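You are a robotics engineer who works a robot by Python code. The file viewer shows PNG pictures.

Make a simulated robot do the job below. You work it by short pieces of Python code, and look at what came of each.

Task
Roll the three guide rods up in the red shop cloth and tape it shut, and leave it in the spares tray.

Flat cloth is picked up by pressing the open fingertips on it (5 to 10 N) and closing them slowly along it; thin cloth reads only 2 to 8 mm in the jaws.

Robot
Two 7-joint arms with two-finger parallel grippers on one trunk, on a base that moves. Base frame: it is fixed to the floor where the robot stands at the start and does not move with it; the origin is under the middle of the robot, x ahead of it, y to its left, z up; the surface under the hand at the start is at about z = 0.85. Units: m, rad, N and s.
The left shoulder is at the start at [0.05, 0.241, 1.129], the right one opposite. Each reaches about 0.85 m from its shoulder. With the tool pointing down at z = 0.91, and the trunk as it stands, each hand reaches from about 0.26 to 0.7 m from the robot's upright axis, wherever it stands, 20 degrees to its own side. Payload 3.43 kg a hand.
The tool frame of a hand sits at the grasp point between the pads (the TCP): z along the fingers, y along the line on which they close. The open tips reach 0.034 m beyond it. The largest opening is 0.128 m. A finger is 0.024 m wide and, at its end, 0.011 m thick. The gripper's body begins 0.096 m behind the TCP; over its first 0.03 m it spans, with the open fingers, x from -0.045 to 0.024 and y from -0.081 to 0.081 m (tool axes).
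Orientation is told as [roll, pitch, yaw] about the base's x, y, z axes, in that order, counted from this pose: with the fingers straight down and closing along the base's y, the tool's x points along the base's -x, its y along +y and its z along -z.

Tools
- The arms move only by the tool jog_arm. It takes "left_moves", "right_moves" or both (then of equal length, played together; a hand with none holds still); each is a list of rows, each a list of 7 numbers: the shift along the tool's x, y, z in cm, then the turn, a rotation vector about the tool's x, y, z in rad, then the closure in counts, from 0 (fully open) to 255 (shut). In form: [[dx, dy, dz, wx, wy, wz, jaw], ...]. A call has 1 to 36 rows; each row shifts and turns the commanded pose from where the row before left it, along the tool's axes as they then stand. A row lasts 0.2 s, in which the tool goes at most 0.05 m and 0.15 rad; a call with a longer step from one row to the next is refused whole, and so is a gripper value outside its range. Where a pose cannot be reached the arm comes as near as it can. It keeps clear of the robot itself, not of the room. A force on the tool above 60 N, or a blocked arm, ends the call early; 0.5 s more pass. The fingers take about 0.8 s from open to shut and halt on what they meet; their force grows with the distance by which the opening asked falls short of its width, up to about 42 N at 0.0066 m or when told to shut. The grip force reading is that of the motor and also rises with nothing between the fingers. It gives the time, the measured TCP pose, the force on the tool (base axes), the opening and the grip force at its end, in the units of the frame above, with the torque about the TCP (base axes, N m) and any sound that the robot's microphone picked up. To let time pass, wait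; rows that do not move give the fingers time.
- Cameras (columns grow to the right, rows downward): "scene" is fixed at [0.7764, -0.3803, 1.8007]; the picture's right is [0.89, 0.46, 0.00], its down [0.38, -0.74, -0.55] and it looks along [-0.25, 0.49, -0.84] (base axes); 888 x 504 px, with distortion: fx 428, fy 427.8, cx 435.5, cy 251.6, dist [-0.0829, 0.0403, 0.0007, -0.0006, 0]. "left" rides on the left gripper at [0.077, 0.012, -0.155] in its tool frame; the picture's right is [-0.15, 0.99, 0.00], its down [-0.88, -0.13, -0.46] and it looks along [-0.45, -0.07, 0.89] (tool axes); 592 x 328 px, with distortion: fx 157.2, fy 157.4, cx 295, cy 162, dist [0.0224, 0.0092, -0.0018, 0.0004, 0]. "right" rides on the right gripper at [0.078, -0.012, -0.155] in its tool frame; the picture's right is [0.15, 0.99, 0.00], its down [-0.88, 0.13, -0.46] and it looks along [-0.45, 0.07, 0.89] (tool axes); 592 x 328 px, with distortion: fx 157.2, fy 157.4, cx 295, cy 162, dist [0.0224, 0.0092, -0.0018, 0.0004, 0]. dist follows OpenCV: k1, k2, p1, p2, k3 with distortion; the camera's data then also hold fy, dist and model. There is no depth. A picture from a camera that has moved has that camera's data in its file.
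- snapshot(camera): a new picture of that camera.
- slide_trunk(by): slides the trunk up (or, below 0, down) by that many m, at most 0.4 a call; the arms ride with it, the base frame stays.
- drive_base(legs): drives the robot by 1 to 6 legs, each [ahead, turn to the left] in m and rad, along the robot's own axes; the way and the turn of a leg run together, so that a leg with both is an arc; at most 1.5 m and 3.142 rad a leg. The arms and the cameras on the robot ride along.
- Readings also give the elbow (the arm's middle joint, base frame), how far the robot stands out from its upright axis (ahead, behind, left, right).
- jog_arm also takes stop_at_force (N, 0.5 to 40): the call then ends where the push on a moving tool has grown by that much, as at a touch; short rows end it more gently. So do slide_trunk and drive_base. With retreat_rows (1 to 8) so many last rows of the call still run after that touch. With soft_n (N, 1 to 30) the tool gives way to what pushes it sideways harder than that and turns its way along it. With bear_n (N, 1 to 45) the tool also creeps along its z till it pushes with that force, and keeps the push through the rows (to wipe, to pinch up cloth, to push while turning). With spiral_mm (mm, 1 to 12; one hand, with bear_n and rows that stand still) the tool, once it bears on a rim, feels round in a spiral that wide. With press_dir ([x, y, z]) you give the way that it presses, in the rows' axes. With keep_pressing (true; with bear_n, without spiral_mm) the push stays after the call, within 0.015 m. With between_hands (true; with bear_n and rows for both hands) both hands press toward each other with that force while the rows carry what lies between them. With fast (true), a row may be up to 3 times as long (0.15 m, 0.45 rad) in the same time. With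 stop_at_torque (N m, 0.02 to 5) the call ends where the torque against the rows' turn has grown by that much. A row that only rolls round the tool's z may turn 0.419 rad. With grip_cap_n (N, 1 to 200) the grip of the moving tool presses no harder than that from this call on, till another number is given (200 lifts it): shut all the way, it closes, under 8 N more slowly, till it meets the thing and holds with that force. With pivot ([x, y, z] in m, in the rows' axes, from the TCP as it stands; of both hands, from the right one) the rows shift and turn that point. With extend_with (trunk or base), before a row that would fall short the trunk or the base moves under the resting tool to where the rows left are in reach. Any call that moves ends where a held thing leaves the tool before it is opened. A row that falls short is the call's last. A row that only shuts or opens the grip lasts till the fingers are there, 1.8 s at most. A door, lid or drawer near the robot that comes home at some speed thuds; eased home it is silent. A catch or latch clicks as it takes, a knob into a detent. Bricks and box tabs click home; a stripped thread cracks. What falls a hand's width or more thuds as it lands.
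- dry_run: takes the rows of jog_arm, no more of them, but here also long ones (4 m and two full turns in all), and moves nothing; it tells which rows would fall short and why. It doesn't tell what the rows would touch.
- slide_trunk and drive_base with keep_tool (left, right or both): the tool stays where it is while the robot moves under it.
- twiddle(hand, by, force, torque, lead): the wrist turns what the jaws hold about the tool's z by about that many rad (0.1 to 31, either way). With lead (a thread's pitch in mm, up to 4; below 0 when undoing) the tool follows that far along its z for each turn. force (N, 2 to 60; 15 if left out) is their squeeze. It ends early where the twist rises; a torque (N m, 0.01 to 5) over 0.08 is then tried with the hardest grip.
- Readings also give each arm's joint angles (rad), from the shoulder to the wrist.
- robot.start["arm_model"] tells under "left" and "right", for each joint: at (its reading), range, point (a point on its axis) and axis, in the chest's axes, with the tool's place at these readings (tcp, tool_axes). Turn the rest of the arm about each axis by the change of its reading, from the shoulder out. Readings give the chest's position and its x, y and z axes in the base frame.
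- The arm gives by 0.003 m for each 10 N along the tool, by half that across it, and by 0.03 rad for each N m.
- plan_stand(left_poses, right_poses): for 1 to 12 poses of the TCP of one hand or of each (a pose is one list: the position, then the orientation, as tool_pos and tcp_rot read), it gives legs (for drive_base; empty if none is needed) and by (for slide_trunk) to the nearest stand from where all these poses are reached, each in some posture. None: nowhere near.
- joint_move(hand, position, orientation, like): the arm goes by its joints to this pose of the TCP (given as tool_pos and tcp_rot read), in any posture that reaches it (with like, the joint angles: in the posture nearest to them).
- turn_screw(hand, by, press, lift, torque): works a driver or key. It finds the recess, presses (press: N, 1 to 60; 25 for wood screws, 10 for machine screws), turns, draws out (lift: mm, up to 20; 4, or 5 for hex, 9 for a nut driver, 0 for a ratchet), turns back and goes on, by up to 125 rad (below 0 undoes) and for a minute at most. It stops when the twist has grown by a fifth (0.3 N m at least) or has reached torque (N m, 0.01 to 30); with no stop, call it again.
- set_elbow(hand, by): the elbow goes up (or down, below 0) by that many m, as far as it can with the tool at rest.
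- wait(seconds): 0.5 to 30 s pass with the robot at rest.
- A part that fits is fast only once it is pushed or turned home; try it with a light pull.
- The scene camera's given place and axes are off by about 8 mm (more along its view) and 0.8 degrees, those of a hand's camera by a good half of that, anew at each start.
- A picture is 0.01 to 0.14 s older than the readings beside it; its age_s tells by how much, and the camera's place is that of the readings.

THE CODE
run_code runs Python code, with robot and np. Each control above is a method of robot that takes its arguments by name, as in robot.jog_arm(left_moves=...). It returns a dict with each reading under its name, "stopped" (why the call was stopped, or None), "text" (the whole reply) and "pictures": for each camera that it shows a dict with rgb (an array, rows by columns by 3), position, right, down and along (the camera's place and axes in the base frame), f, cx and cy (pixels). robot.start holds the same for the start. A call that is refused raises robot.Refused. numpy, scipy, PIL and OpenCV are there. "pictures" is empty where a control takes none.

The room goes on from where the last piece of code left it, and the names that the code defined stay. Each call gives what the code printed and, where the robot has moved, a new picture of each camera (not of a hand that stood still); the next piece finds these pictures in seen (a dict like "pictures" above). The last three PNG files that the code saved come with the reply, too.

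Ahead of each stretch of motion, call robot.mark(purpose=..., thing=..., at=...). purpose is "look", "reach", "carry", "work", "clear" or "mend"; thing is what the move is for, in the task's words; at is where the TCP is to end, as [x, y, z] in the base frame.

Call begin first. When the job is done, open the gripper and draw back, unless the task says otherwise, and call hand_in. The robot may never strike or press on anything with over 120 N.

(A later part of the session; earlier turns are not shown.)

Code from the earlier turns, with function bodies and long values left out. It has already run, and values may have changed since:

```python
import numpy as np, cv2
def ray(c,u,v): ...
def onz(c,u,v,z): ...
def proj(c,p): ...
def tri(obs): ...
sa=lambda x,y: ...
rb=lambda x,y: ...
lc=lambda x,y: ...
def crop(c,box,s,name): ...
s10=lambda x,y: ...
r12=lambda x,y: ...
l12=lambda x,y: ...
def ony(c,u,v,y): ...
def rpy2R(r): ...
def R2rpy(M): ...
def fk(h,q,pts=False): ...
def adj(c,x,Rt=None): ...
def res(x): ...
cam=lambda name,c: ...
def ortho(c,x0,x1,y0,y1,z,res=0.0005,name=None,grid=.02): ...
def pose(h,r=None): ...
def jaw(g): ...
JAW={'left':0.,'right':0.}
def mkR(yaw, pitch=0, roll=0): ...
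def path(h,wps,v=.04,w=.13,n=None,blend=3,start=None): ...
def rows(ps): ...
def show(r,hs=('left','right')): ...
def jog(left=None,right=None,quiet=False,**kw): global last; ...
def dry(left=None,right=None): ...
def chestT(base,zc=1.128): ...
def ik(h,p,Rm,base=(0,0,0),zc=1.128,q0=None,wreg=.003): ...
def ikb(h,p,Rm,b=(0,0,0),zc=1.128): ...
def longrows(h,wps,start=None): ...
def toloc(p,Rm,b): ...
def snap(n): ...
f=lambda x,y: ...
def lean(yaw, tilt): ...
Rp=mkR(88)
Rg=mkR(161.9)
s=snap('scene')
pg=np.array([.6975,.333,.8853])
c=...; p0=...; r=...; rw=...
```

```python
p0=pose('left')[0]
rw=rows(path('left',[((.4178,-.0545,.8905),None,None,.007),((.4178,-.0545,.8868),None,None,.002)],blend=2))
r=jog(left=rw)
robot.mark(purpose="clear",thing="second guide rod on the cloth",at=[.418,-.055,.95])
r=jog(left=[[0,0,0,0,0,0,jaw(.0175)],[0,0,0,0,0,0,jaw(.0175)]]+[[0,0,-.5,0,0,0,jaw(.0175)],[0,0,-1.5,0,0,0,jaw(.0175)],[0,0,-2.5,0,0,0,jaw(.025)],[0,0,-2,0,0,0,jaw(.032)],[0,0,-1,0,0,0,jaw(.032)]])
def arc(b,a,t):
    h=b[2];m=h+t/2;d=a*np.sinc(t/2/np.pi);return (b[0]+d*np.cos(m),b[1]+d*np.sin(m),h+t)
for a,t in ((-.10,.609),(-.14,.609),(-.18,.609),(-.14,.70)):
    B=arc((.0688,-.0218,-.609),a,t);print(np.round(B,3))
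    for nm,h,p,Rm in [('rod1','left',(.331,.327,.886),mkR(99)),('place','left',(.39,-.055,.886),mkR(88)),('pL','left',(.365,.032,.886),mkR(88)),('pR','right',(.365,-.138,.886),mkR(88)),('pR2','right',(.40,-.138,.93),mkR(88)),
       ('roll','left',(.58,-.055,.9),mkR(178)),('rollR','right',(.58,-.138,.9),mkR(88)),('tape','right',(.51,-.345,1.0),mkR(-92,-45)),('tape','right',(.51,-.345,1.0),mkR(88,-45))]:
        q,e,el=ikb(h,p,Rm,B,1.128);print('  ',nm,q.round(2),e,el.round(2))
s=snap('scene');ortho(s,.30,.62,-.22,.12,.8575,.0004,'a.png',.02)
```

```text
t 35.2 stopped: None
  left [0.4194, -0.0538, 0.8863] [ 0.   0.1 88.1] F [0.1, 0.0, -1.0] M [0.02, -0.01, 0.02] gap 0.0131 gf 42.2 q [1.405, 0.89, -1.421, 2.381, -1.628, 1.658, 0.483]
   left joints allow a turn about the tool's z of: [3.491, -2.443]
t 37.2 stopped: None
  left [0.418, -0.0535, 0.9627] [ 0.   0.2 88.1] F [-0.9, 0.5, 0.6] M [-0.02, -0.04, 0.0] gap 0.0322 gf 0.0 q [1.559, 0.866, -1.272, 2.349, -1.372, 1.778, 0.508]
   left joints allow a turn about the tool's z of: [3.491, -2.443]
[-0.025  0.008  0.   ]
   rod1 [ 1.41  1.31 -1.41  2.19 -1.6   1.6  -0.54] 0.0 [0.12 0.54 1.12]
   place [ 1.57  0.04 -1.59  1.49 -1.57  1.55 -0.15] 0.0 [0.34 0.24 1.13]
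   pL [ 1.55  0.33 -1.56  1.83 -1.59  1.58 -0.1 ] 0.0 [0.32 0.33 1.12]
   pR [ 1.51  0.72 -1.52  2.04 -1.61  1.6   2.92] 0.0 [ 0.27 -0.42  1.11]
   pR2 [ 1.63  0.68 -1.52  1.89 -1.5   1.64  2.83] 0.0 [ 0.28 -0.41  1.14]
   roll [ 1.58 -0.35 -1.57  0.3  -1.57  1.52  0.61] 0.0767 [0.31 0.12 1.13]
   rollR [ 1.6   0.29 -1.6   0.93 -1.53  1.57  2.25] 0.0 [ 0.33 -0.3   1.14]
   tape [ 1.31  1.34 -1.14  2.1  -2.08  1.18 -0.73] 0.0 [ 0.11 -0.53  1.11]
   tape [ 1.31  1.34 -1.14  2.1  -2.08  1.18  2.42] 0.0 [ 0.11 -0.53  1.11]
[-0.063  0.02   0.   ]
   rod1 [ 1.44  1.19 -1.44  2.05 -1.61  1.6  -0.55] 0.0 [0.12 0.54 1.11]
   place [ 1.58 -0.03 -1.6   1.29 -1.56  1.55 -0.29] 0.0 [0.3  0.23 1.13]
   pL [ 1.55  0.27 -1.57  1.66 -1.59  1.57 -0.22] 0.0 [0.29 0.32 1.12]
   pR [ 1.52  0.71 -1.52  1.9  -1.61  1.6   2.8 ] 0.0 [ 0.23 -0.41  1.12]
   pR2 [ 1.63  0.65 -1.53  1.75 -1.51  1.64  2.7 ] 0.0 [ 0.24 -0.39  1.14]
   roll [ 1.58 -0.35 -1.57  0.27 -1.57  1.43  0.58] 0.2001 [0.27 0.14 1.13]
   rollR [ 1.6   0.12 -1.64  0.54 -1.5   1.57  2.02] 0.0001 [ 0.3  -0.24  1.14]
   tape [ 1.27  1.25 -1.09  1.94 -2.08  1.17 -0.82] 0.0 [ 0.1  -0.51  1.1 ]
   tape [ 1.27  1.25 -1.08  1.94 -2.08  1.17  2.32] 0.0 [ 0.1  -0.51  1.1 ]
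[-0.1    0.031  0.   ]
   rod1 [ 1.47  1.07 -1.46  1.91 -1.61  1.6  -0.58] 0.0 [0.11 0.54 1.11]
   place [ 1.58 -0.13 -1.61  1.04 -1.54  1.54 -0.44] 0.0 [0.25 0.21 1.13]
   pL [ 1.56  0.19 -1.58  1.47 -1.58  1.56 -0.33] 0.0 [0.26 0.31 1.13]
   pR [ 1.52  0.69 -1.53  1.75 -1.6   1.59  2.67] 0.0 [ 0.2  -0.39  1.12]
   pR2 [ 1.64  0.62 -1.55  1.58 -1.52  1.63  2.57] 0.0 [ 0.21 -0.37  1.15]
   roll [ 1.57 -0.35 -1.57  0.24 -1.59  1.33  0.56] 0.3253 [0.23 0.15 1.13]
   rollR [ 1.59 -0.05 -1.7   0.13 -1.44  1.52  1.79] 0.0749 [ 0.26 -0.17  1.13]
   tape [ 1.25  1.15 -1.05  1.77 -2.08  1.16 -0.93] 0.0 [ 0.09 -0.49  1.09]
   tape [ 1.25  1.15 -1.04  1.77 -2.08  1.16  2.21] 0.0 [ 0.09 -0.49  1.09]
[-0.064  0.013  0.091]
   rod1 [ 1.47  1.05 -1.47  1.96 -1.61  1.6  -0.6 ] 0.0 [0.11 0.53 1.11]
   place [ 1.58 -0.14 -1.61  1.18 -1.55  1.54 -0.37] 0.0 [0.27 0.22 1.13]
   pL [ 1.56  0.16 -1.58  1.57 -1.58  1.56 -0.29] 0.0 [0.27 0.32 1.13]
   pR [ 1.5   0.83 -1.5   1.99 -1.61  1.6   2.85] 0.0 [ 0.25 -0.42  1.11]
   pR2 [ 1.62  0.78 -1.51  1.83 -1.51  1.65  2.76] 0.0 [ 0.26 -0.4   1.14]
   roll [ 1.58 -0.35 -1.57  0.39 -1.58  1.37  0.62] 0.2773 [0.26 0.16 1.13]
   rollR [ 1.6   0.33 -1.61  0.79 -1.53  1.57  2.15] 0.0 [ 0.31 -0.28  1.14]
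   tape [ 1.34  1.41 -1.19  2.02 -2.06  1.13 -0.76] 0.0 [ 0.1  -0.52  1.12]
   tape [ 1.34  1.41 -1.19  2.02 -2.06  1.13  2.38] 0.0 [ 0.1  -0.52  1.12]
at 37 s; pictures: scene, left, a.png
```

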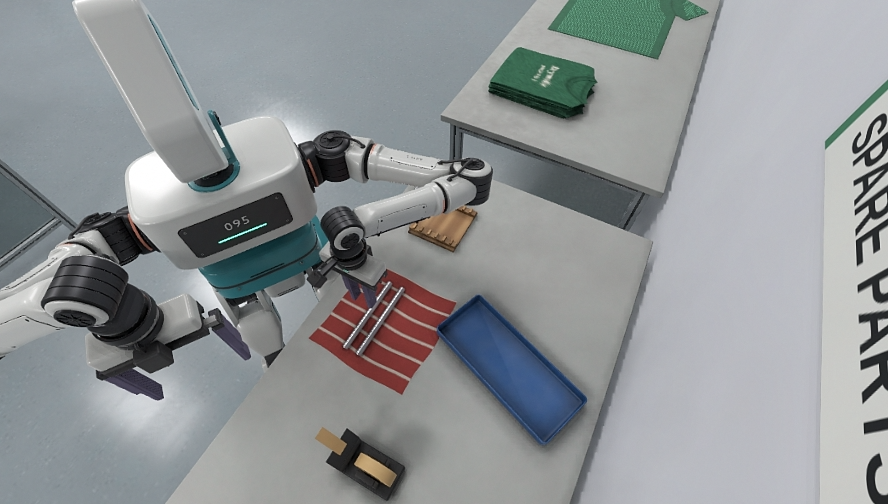

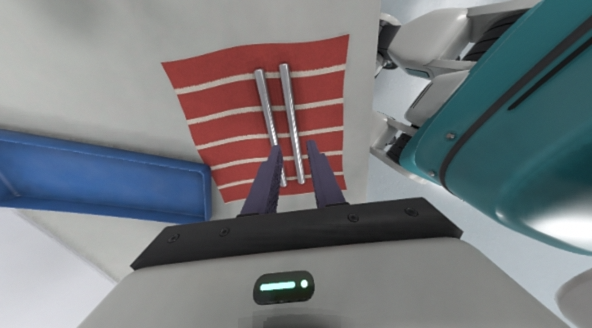

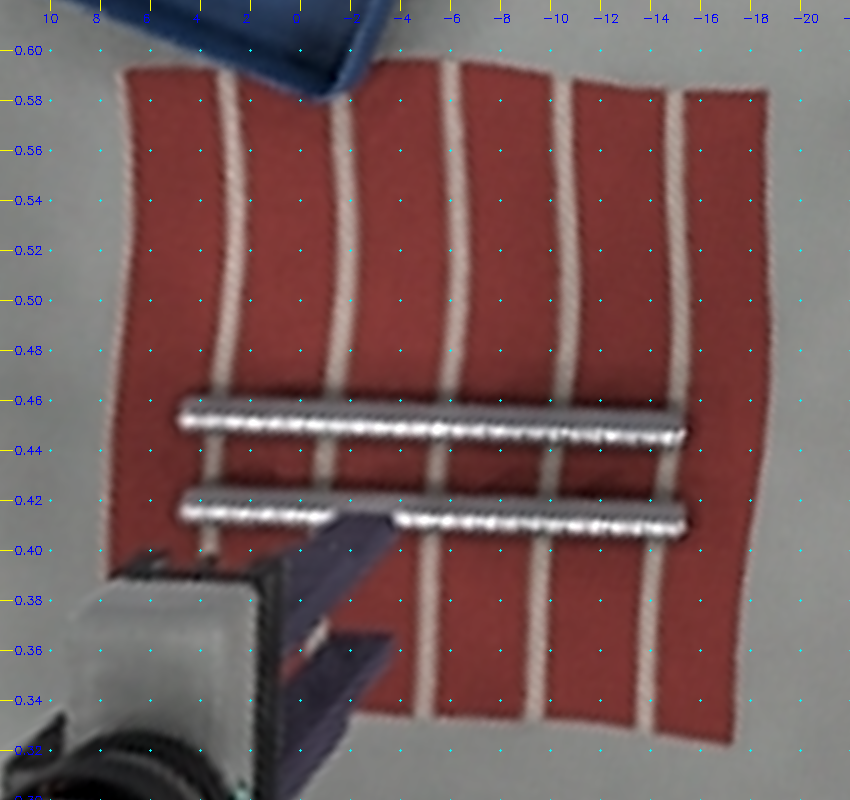

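```python
robot.mark(purpose="reach",thing="third guide rod",at=[.331,.327,.886])
r=robot.drive_base(legs=[[-.10,.46]]);last=r;show(r);print(r['robot x, y, heading'],r['chest position'])
def padrows(a,b):
    n=max(len(a),len(b));z=lambda m:[[0,0,0,0,0,0,m[-1][6]]]*(n-len(m));return a+z(a),b+z(b)
Rg=mkR(99.2);pg=np.array([.3315,.327,.885])
pr,Rr=pose('right');yr=np.degrees(r['right_tcp_rot'][2]);print(yr)
lw=rows(path('left',[(pg+[0,-.01,.065],Rg,jaw(.032),.03),(pg+[0,0,.024],Rg,None,.012)],n=13))
rw=rows(path('right',[((.385,-.27,1.06),mkR(yr-88),jaw(.06))],n=13,w=.14))
dry(left=lw,right=rw)
```

```text
t 39.4 stopped: None
  left [0.3038, 0.1427, 0.9619] [  0.    0.1 114.4] F [0.1, 1.1, -0.5] M [-0.02, 0.02, 0.01] gap 0.0322 gf 0.0 q [1.557, 0.867, -1.272, 2.349, -1.374, 1.778, 0.504]
  right [0.377, -0.1658, 1.1777] [ 0.   0.  -8.5] F [0.0, -0.3, -0.7] M [0.0, 0.01, -0.03] gap 0.1281 gf 0.0 q [2.1, 0.443, -1.386, 1.438, -1.108, 2.014, -1.995]
[-0.0246, 0.0145, -0.148] [-0.0237, 0.0155, 1.1282]
-8.537071147449266
every row is in reach
at 39 s; pictures: scene, right, left
```

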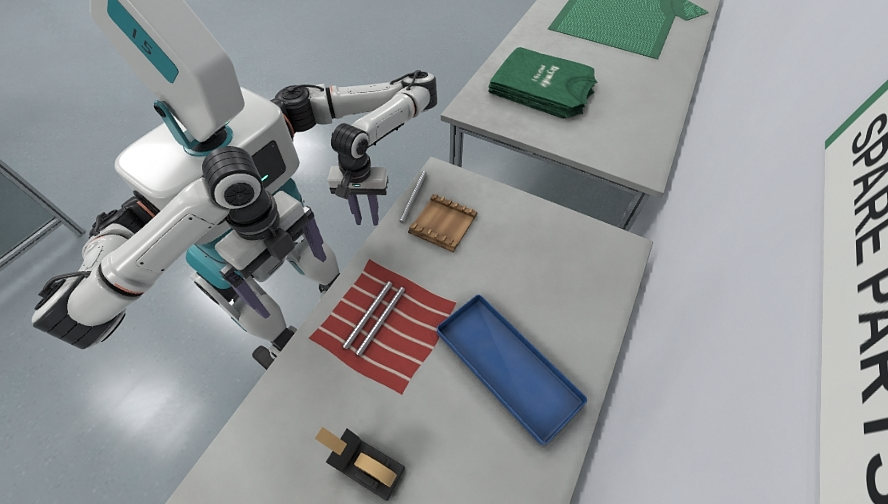

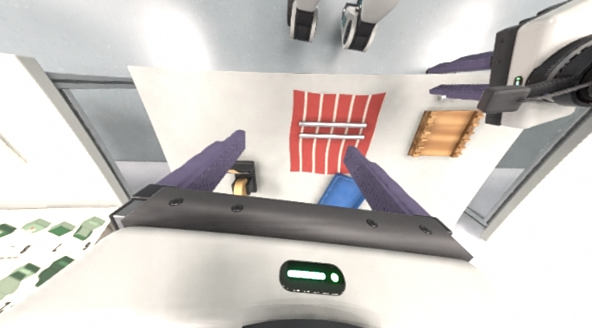

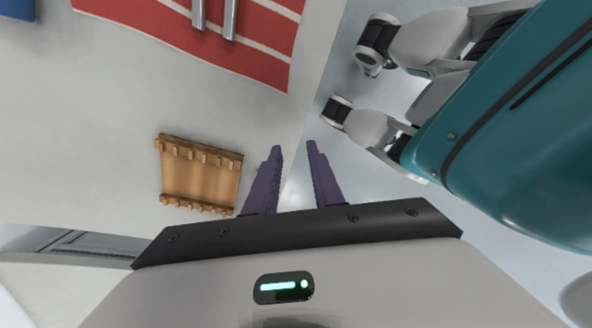

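```python
cR2=cam('right',seen['right'])
r=jog(left=lw,right=rw)
c=snap('left');ortho(c,.28,.42,.20,.46,.8565,.0003,'b.png',.02)
cR3=snap('right');crop(cR3,(0,0,592,328),2.5,'a.png')
```

```text
t 42.8 stopped: None
  left [0.3324, 0.3262, 0.9079] [ 0.   0.1 99.2] F [-0.4, 0.1, -0.1] M [-0.03, -0.05, -0.02] gap 0.0322 gf 0.1 q [1.337, 1.56, -1.272, 2.314, -1.531, 1.618, -0.506]
  right [0.3854, -0.2714, 1.0584] [  0.    0.  -96.7] F [0.2, -0.9, 0.1] M [0.01, 0.0, 0.0] gap 0.065 gf 0.1 q [2.264, 0.749, -1.972, 1.703, -1.072, 1.609, -0.742]
   left joints allow a turn about the tool's z of: [2.443, -3.491] | right joints allow a turn about the tool's z of: [4.014, -2.269]
at 43 s; pictures: scene, right, left, b.png, a.png
```

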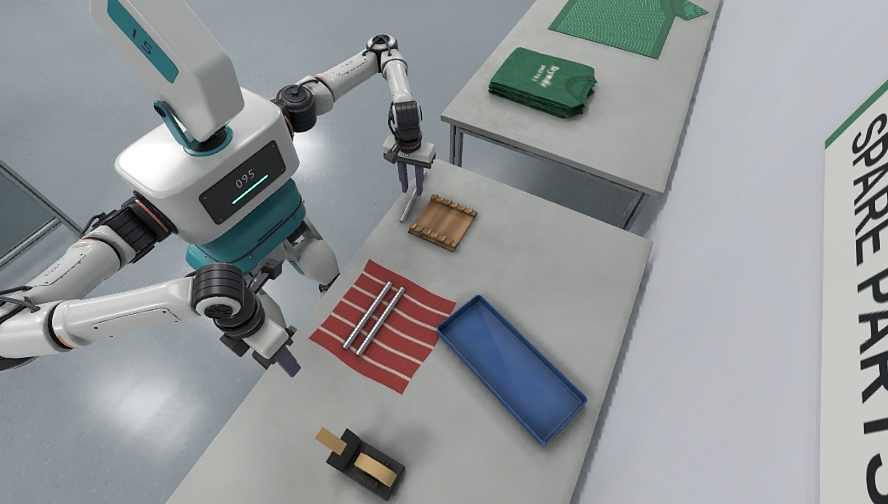

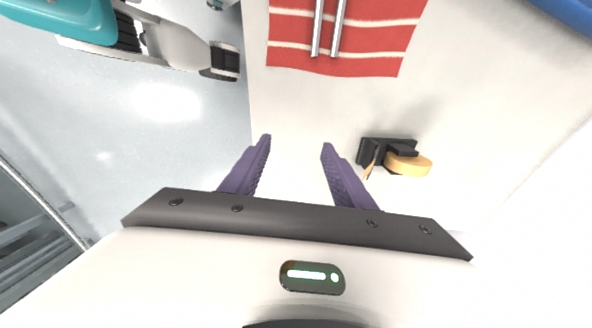

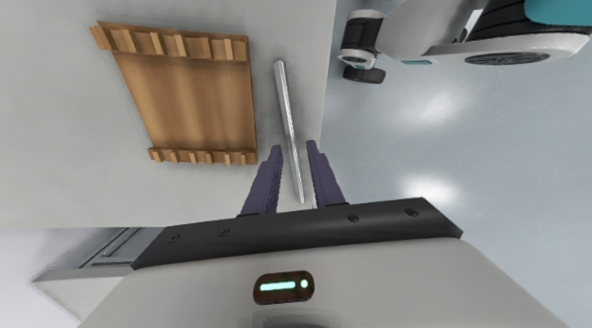

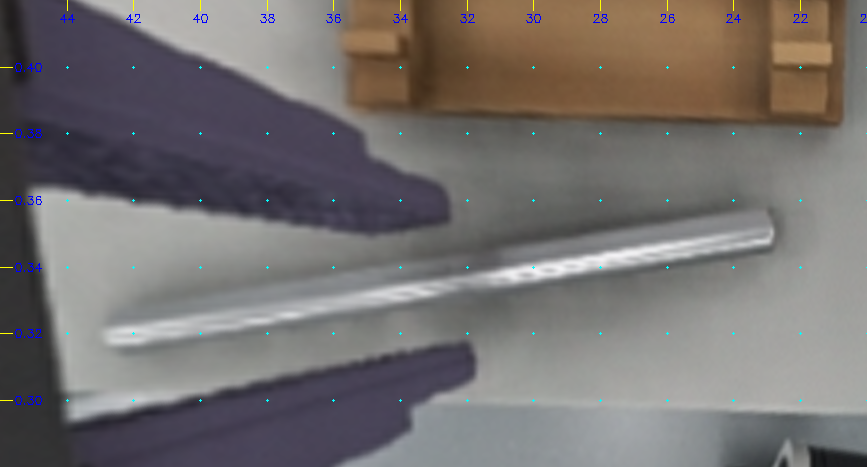

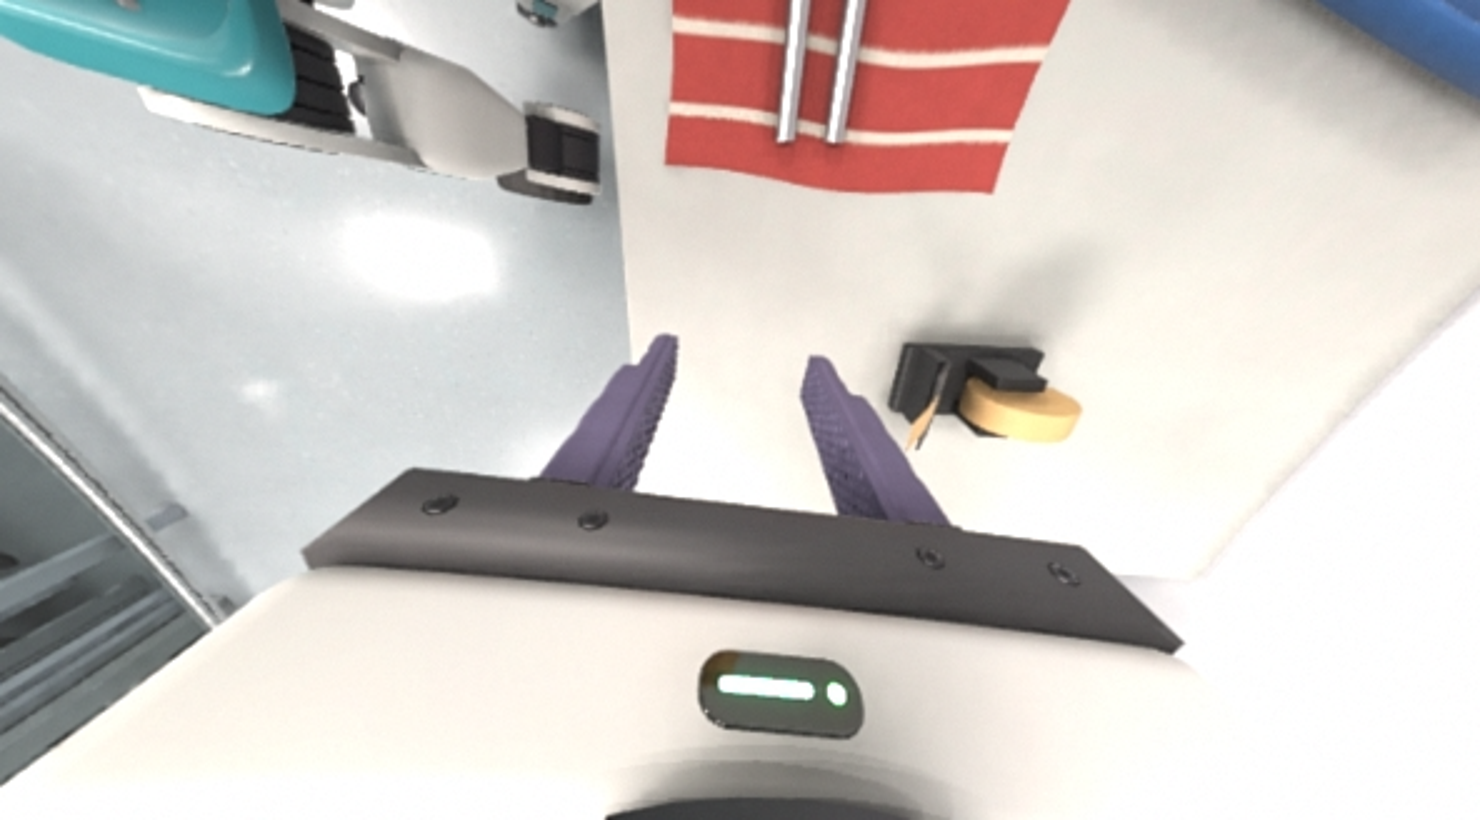

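```python
Rg=mkR(98.7);pg=np.array([.335,.3275,.8858])
lw=rows(path('left',[(pg,Rg,jaw(.026),.009)],blend=2))+[[0,0,0,0,0,0,jaw(.014)],[0,0,0,0,0,0,255]]
r=jog(left=lw)
if .010<r['left_finger_gap']<.017:
    p0=pose('left')[0];pl=np.array([.389,-.054,.905])
    robot.mark(purpose="carry",thing="third guide rod onto the red shop cloth",at=[.389,-.054,.887])
    lw=rows(path('left',[(p0+[0,-.005,.055],None,None,.018),((.365,.1,.955),mkR(92),None,.04),(pl+[0,0.005,.025],Rp,None,.04),(pl,Rp,None,.015)],n=23))
    rw=rows(path('right',[((.385,-.275,1.02),mkR(-184),None),((.375,-.265,.98),mkR(-272),jaw(.036))],n=23,w=.14))
    dry(left=lw,right=rw)
```

```text
t 44.7 stopped: None
  left [0.3355, 0.328, 0.8867] [-0.1  0.  98.7] F [0.0, -1.0, 0.2] M [0.0, 0.01, 0.01] gap 0.0132 gf 41.7 q [1.286, 1.557, -1.307, 2.3, -1.587, 1.557, -0.525]
   left_mean force: [-0.05, 0.27, 0.21] | right_mean force: [-0.16, 0.73, 0.19] | left joints allow a turn about the tool's z of: [2.443, -3.491]
every row is in reach
at 45 s; pictures: scene, right, left
```

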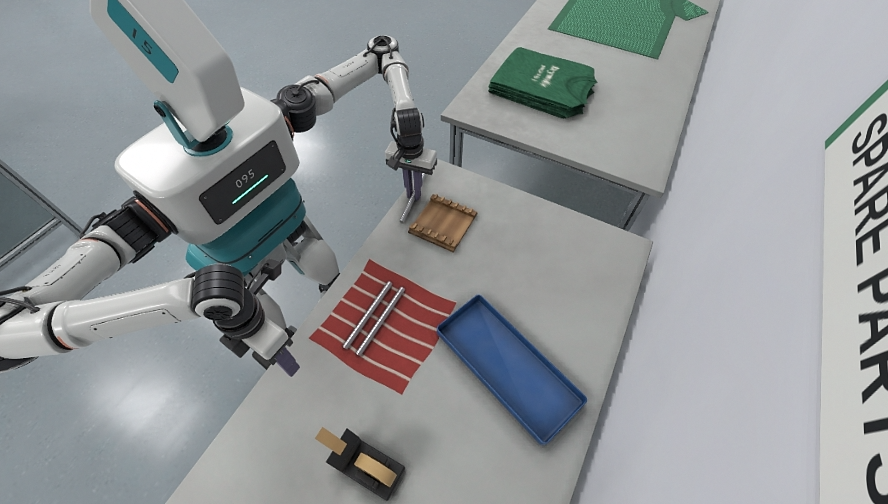

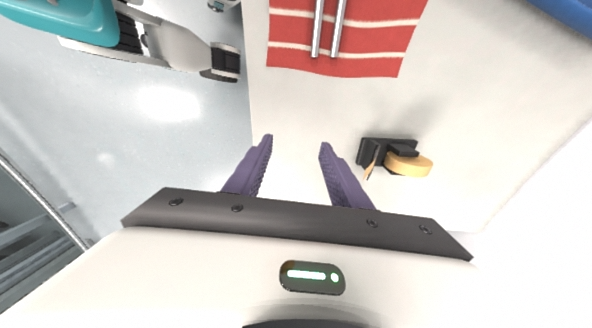

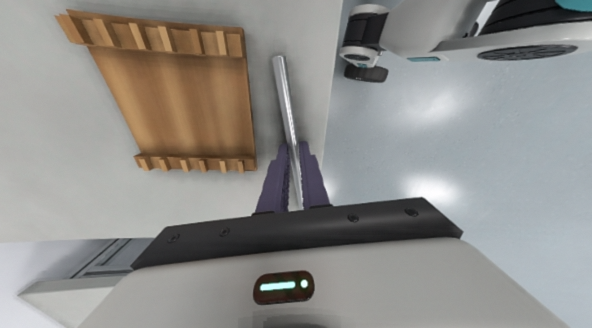

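```python
r=jog(left=lw,right=rw)
c=snap('left');ortho(c,.30,.50,-.22,.08,.8575,.0003,'b.png',.02)
```

```text
t 50.2 stopped: None
  left [0.3891, -0.0549, 0.9045] [-0.2  0.2 88.1] F [-0.4, -0.3, -3.0] M [0.02, -0.02, 0.01] gap 0.0132 gf 42.4 q [1.52, 0.209, -1.475, 1.648, -1.614, 1.656, -0.021]
  right [0.3741, -0.264, 0.9807] [-0.2  0.5 88.1] F [1.2, 0.4, -0.4] M [0.04, 0.01, 0.03] gap 0.0365 gf 0.1 q [2.288, 0.731, -2.208, 1.864, -1.107, 1.34, 2.361]
   left joints allow a turn about the tool's z of: [2.967, -2.967] | right joints allow a turn about the tool's z of: [0.698, -5.411]
at 50 s; pictures: scene, right, left, b.png
```

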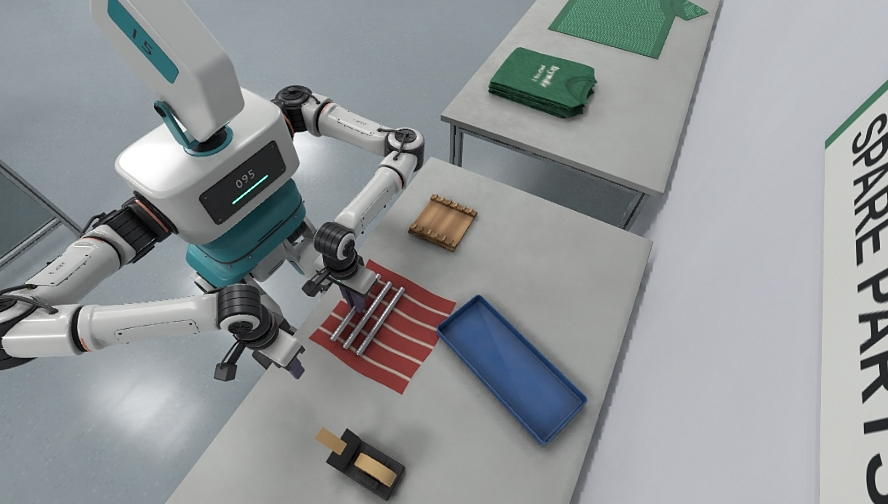

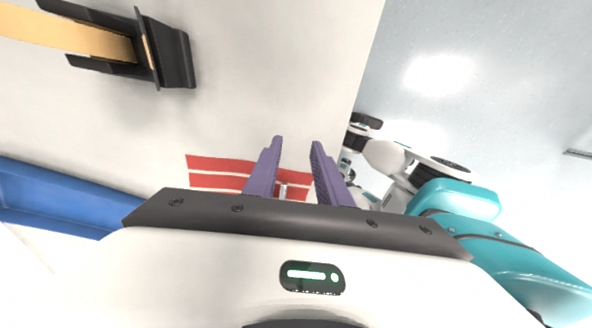

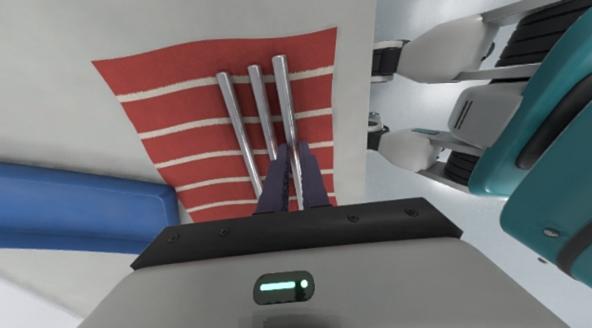

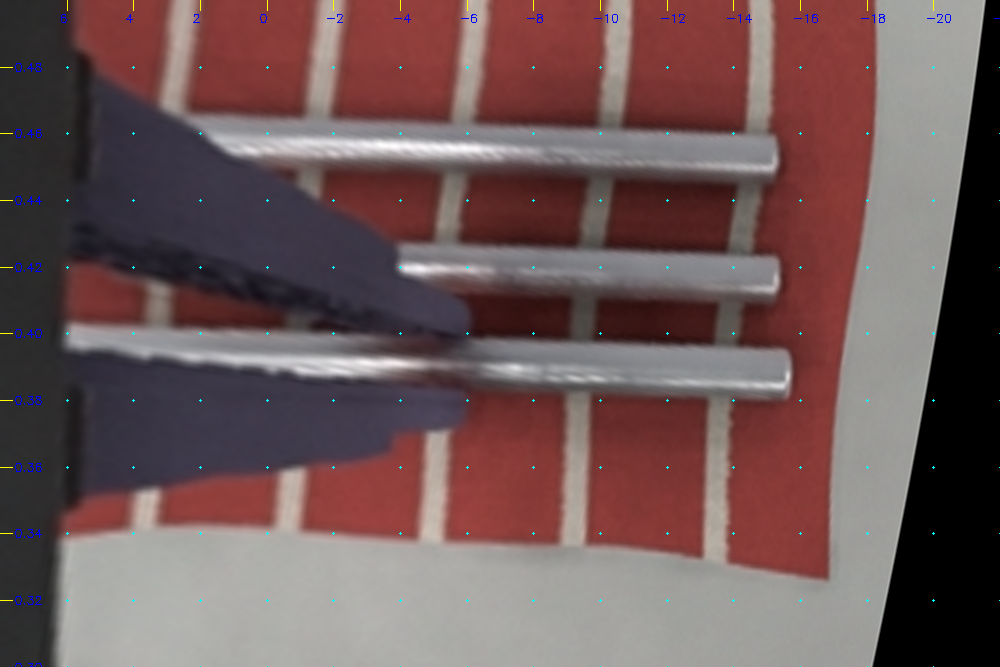

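```python
lw=rows(path('left',[((.389,-.054,.891),None,None,.007),((.389,-.054,.8876),None,None,.002)],blend=2))
lw+=[[0,0,0,0,0,0,jaw(.0175)],[0,0,0,0,0,0,jaw(.0175)]]
r=jog(left=lw)
p0=pose('left')[0]
robot.mark(purpose="work",thing="gather the three guide rods side by side",at=[.424,-.054,.888])
lw=rows(path('left',[(p0+[0,0,.022],None,None,.008),((.422,-.054,.914),Rp,jaw(.104),.008),((.422,-.054,.910),Rp,jaw(.104),.002)],blend=2))
r=jog(left=lw)
c=snap('left');ortho(c,.30,.50,-.22,.08,.8575,.0003,'b.png',.02)
```

```text
t 52.1 stopped: None
  left [0.3871, -0.0521, 0.8887] [-0.2  0.2 88.1] F [0.6, 0.2, 0.6] M [-0.01, 0.02, 0.0] gap 0.0171 gf 0.1 q [1.494, 0.216, -1.497, 1.656, -1.642, 1.632, -0.019]
   left_mean force: [-0.13, 0.2, -0.04] | right_mean force: [-0.03, -0.09, -0.2] | left joints allow a turn about the tool's z of: [2.967, -3.142]
t 54.6 stopped: None
  left [0.4226, -0.055, 0.9088] [ 0.2  0.  88.1] F [-0.2, 0.3, 0.6] M [-0.01, 0.05, 0.0] gap 0.1033 gf 0.0 q [1.532, 0.19, -1.471, 1.508, -1.609, 1.663, -0.14]
   left joints allow a turn about the tool's z of: [2.793, -3.142]
at 55 s; pictures: scene, left, b.png
```

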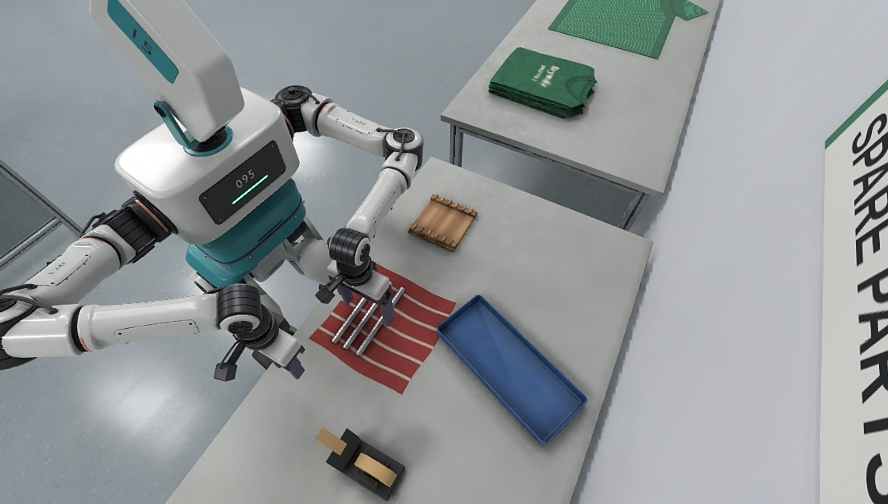

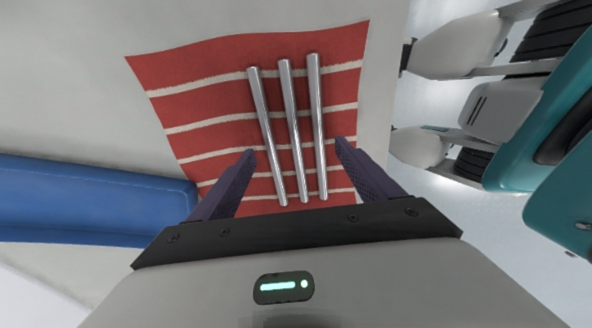

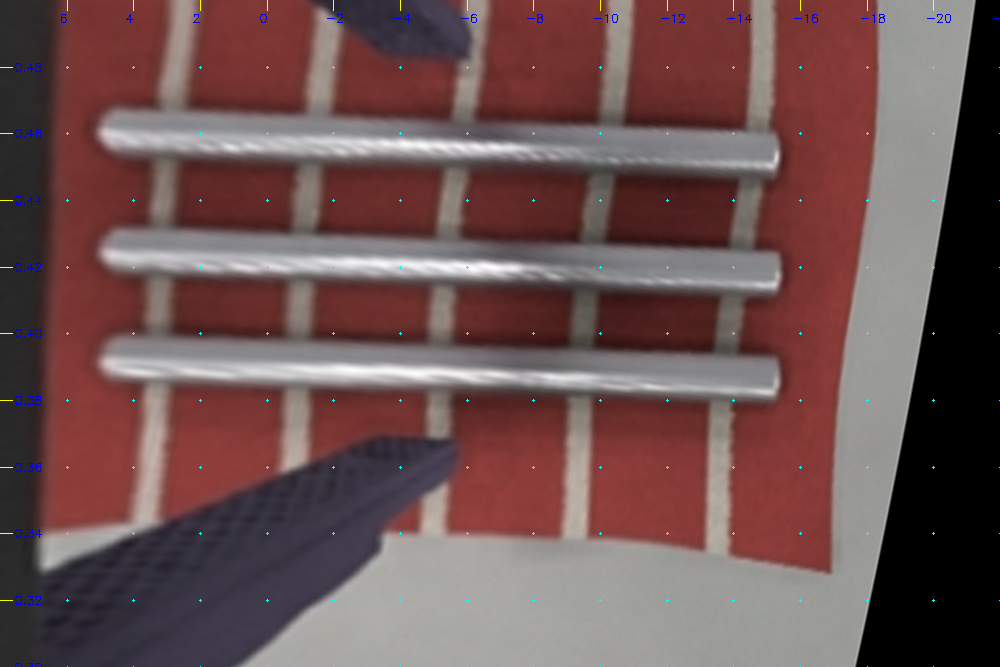

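```python
lw=rows(path('left',[((.4225,-.054,.8872),Rp,jaw(.092),.008)],blend=2))
lw+=[[0,0,0,0,0,0,jaw(.086)]]+[[0,0,-.03,0,0,0,jaw(g)] for g in (.080,.074,.068,.062)]
lw=[x[:6]+[int(round(x[6]))] for x in lw]
r=jog(left=lw)
c=snap('left');ortho(c,.30,.50,-.22,.08,.8575,.0003,'b.png',.02)
```

```text
t 57.2 stopped: None
  left [0.4215, -0.0536, 0.8876] [ 0.1 -0.3 87.7] F [-0.2, 0.1, 0.4] M [0.01, 0.02, -0.03] gap 0.0627 gf 0.1 q [1.503, 0.194, -1.497, 1.515, -1.639, 1.634, -0.143]
   left joints allow a turn about the tool's z of: [2.793, -3.142]
at 57 s; pictures: scene, left, b.png
```

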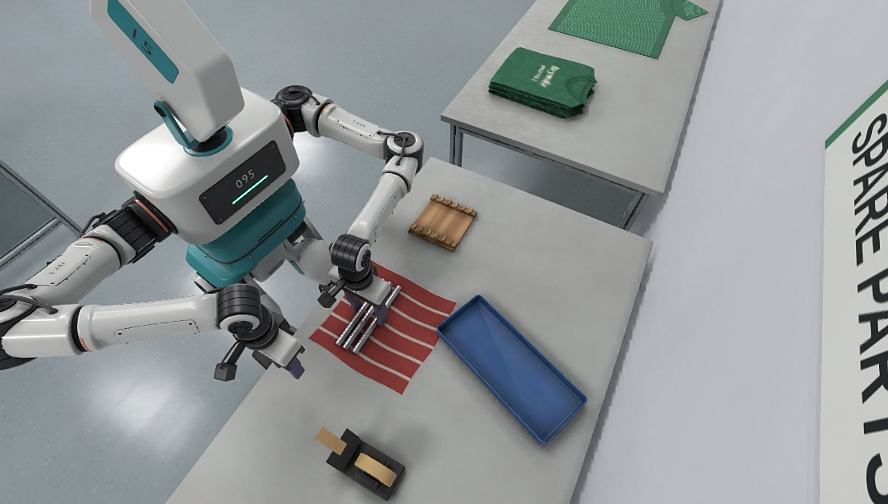

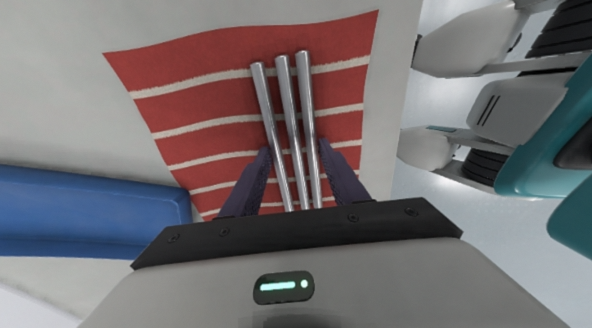

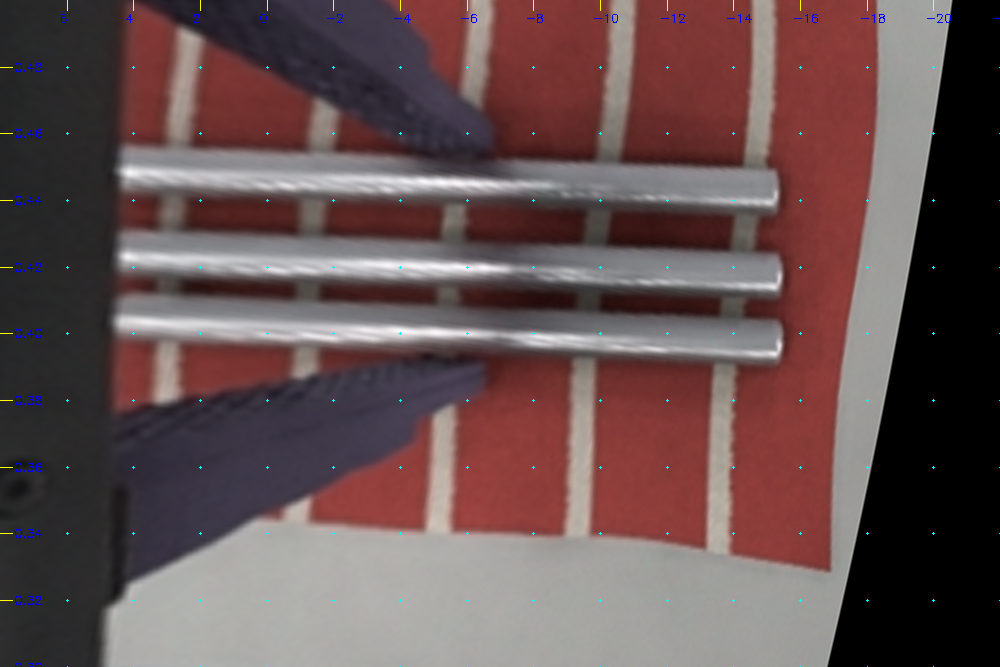

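```python
lw=[[0,-.04,0,0,0,0,int(round(jaw(g)))] for g in (.057,.052,.047,.0425)]+[[0,0,0,0,0,0,int(round(jaw(.0425)))]]
print(pose('left')[1][:,1])
r=jog(left=lw)
c=snap('left');ortho(c,.30,.50,-.22,.08,.8575,.0003,'b.png',.02)
```

```text
[-0.9992  0.0398  0.001 ]
t 59.3 stopped: None
  left [0.4243, -0.0546, 0.889] [ 0.1 -0.3 87.7] F [0.7, 0.2, -0.1] M [0.0, 0.01, 0.02] gap 0.0425 gf 0.1 q [1.504, 0.192, -1.496, 1.506, -1.639, 1.635, -0.15]
   left joints allow a turn about the tool's z of: [2.793, -3.142]
at 59 s; pictures: scene, left, b.png
```

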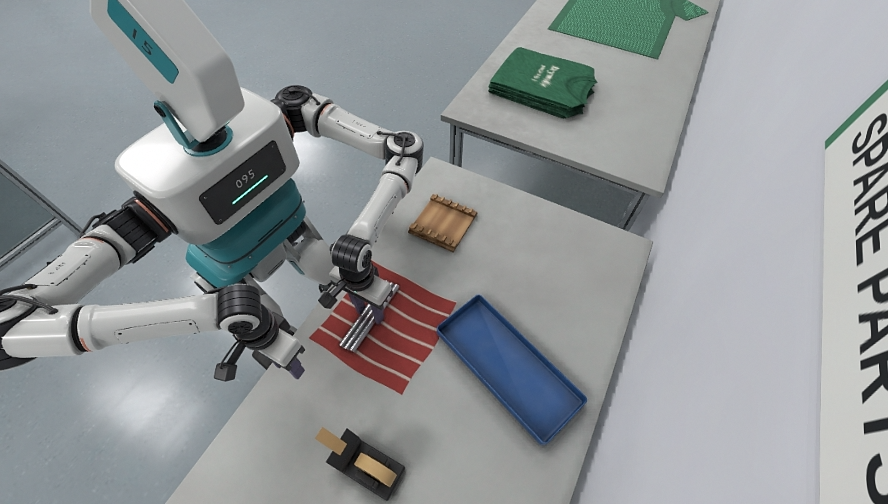

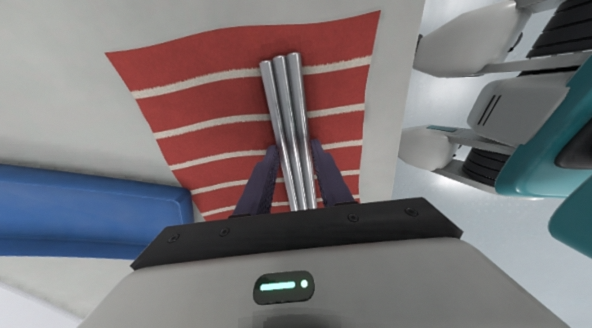

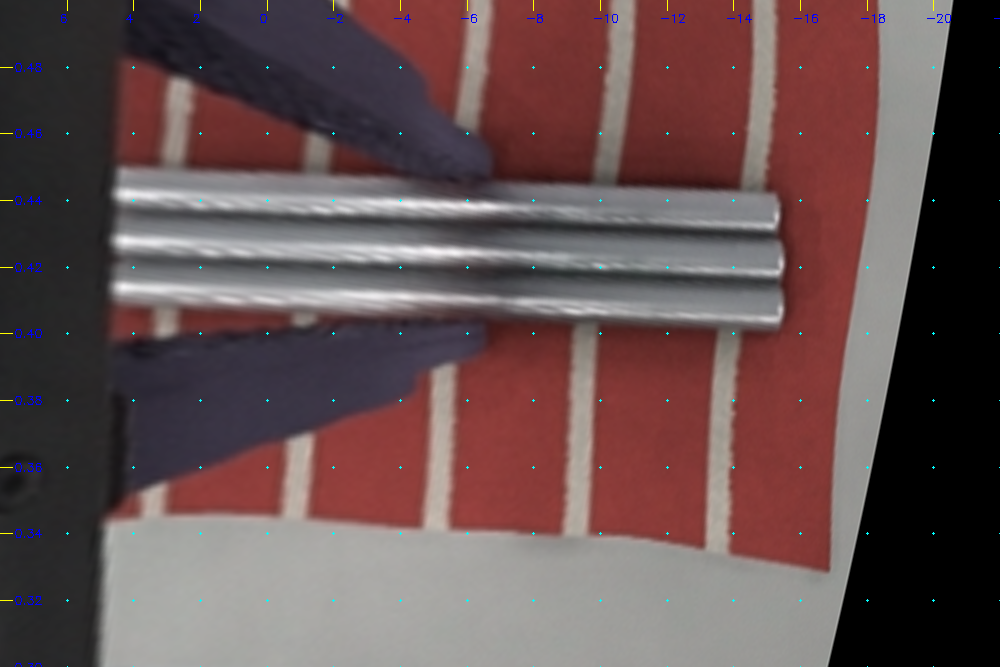

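```python
p0=pose('left')[0]
robot.mark(purpose="reach",thing="near hem of the red shop cloth",at=[.3585,.03,.885])
lw=[[0,0,0,0,0,0,int(round(jaw(.048)))]]
JAW['left']=lw[0][6]
lw+=rows(path('left',[(p0+[0,0,.028],None,None,.009),((.3585,.030,.917),Rp,jaw(.030),.025),((.3585,.030,.898),Rp,None,.009)],n=13))
pr=pose('right')[0]
rw=rows(path('right',[((.362,-.225,.955),Rp,None,.008),((.349,-.136,.917),Rp,jaw(.030),.025),((.349,-.136,.898),Rp,None,.009)],n=14))
dry(left=lw,right=rw)
r=jog(left=lw,right=rw)
c=snap('left');ortho(c,.30,.46,-.08,.10,.851,.0002,'a.png',.02)
c2=snap('right');ortho(c2,.30,.46,-.22,-.04,.851,.0002,'b.png',.02)
```

```text
every row is in reach
t 62.7 stopped: None
  left [0.3574, 0.0305, 0.8975] [-0.2  0.2 88.2] F [0.1, -0.1, 0.0] M [-0.03, -0.02, 0.02] gap 0.0306 gf 0.0 q [1.489, 0.49, -1.464, 1.991, -1.611, 1.656, 0.044]
  right [0.3503, -0.1355, 0.8993] [ 0.  -0.5 88.1] F [-0.1, 0.9, -0.3] M [-0.01, -0.02, 0.0] gap 0.0314 gf 0.1 q [2.119, 0.414, -2.168, 1.963, -1.194, 1.079, 2.756]
   left joints allow a turn about the tool's z of: [2.967, -2.967] | right joints allow a turn about the tool's z of: [0.524, -5.76]
at 63 s; pictures: scene, right, left, a.png, b.png
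```

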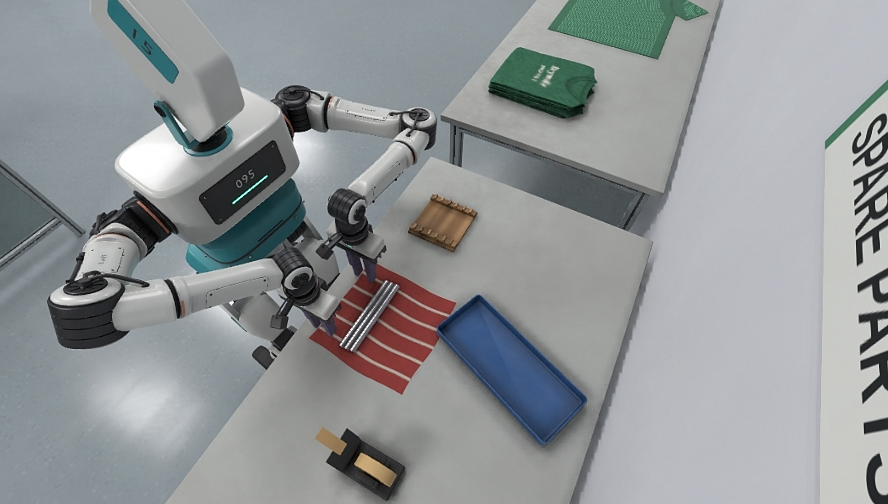

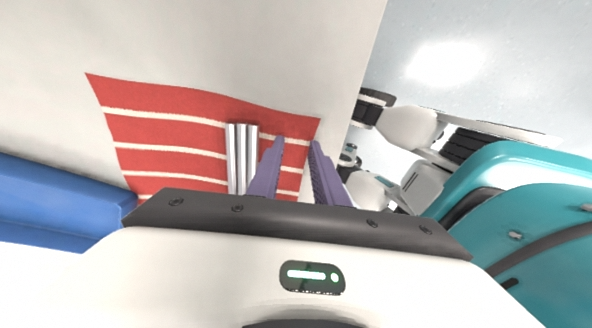

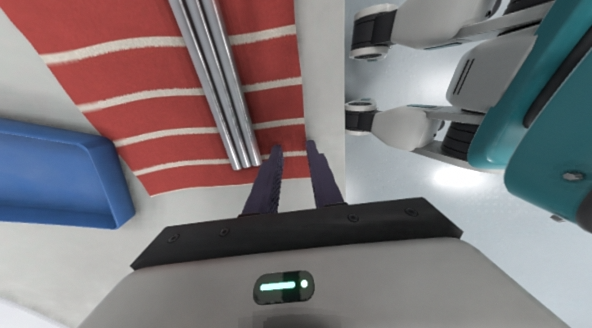

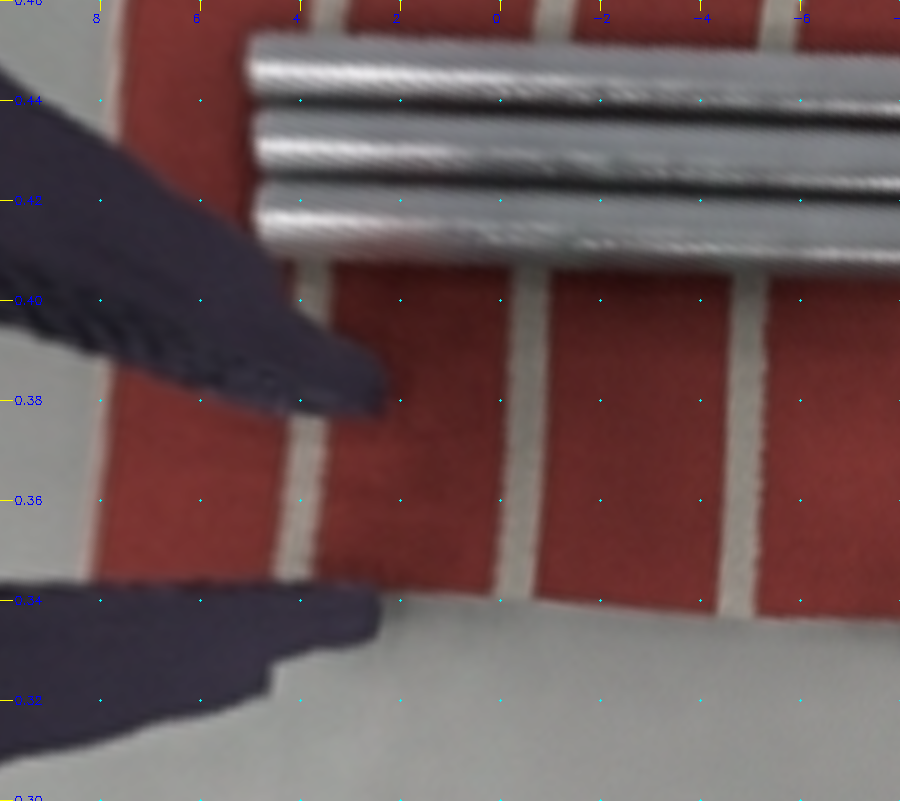

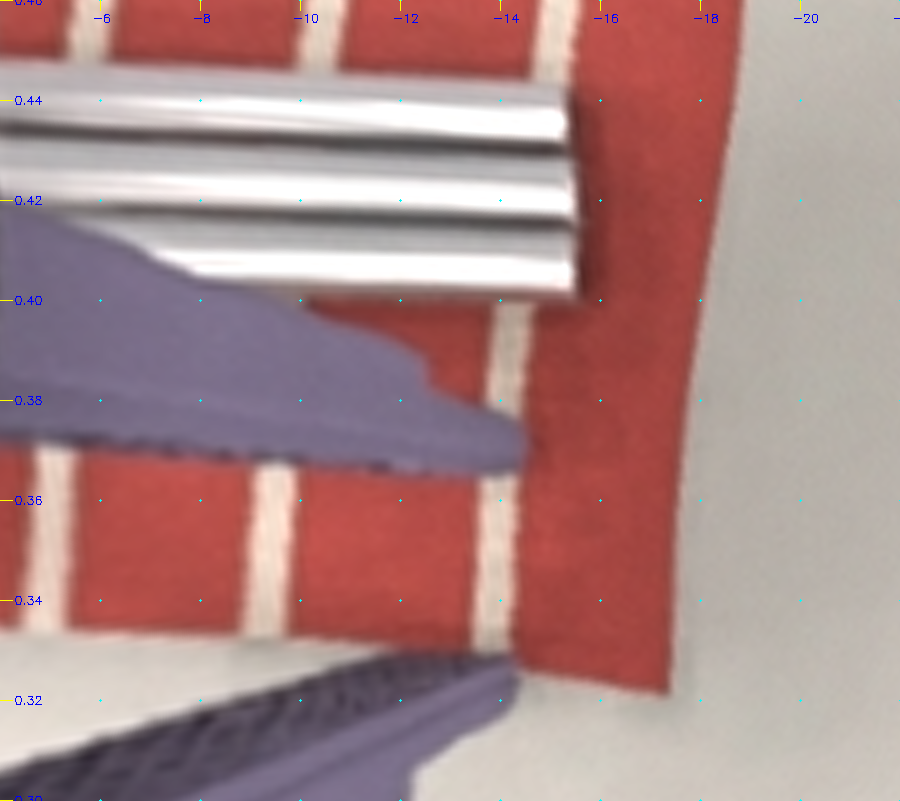

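```python
pL=pose('left')[0];pR=pose('right')[0]
lw=rows(path('left',[((pL[0]+.006,.030,.8868),Rp,None,.005)],n=4,blend=2))
rw=rows(path('right',[((pR[0]+.0045,-.136,.8868),Rp,None,.005)],n=4,blend=2))
r=jog(left=lw,right=rw)
robot.mark(purpose="work",thing="pinch up the near hem of the red shop cloth",at=[.378,.03,.884])
j0=JAW['left']
r=jog(left=[[0,0,0,0,0,0,j0]]*4,right=[[0,0,0,0,0,0,j0]]*4,bear_n=7)
```

```text
t 63.9 stopped: None
  left [0.3636, 0.0298, 0.8866] [ 0.1 -0.1 87.8] F [-0.6, -0.4, 0.3] M [-0.01, -0.04, 0.01] gap 0.0306 gf 0.0 q [1.473, 0.482, -1.482, 1.958, -1.634, 1.646, 0.012]
  right [0.3547, -0.137, 0.8861] [-0.2  0.  88.2] F [0.3, 0.4, -0.6] M [-0.01, -0.03, -0.02] gap 0.0314 gf 0.2 q [2.091, 0.396, -2.187, 1.95, -1.225, 1.058, 2.766]
   left joints allow a turn about the tool's z of: [2.967, -2.967] | right joints allow a turn about the tool's z of: [0.524, -5.76]
t 65.1 stopped: None
  left [0.3637, 0.0294, 0.8856] [ 0.1  0.  87.8] F [0.0, 1.2, 7.0] M [0.02, 0.06, -0.02] gap 0.0305 gf 0.1 q [1.47, 0.482, -1.484, 1.957, -1.637, 1.642, 0.01]
  right [0.3542, -0.1351, 0.8855] [ 0.1  0.1 88.2] F [-0.3, -2.2, 6.8] M [0.0, 0.06, 0.04] gap 0.0305 gf 0.0 q [2.086, 0.391, -2.185, 1.939, -1.22, 1.063, 2.759]
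   left_mean force: [0.12, 0.66, 5.87] | right_mean force: [-0.04, -0.94, 5.91] | left joints allow a turn about the tool's z of: [2.967, -2.967] | right joints allow a turn about the tool's z of: [0.524, -5.76]
at 65 s; pictures: scene, right, left
```

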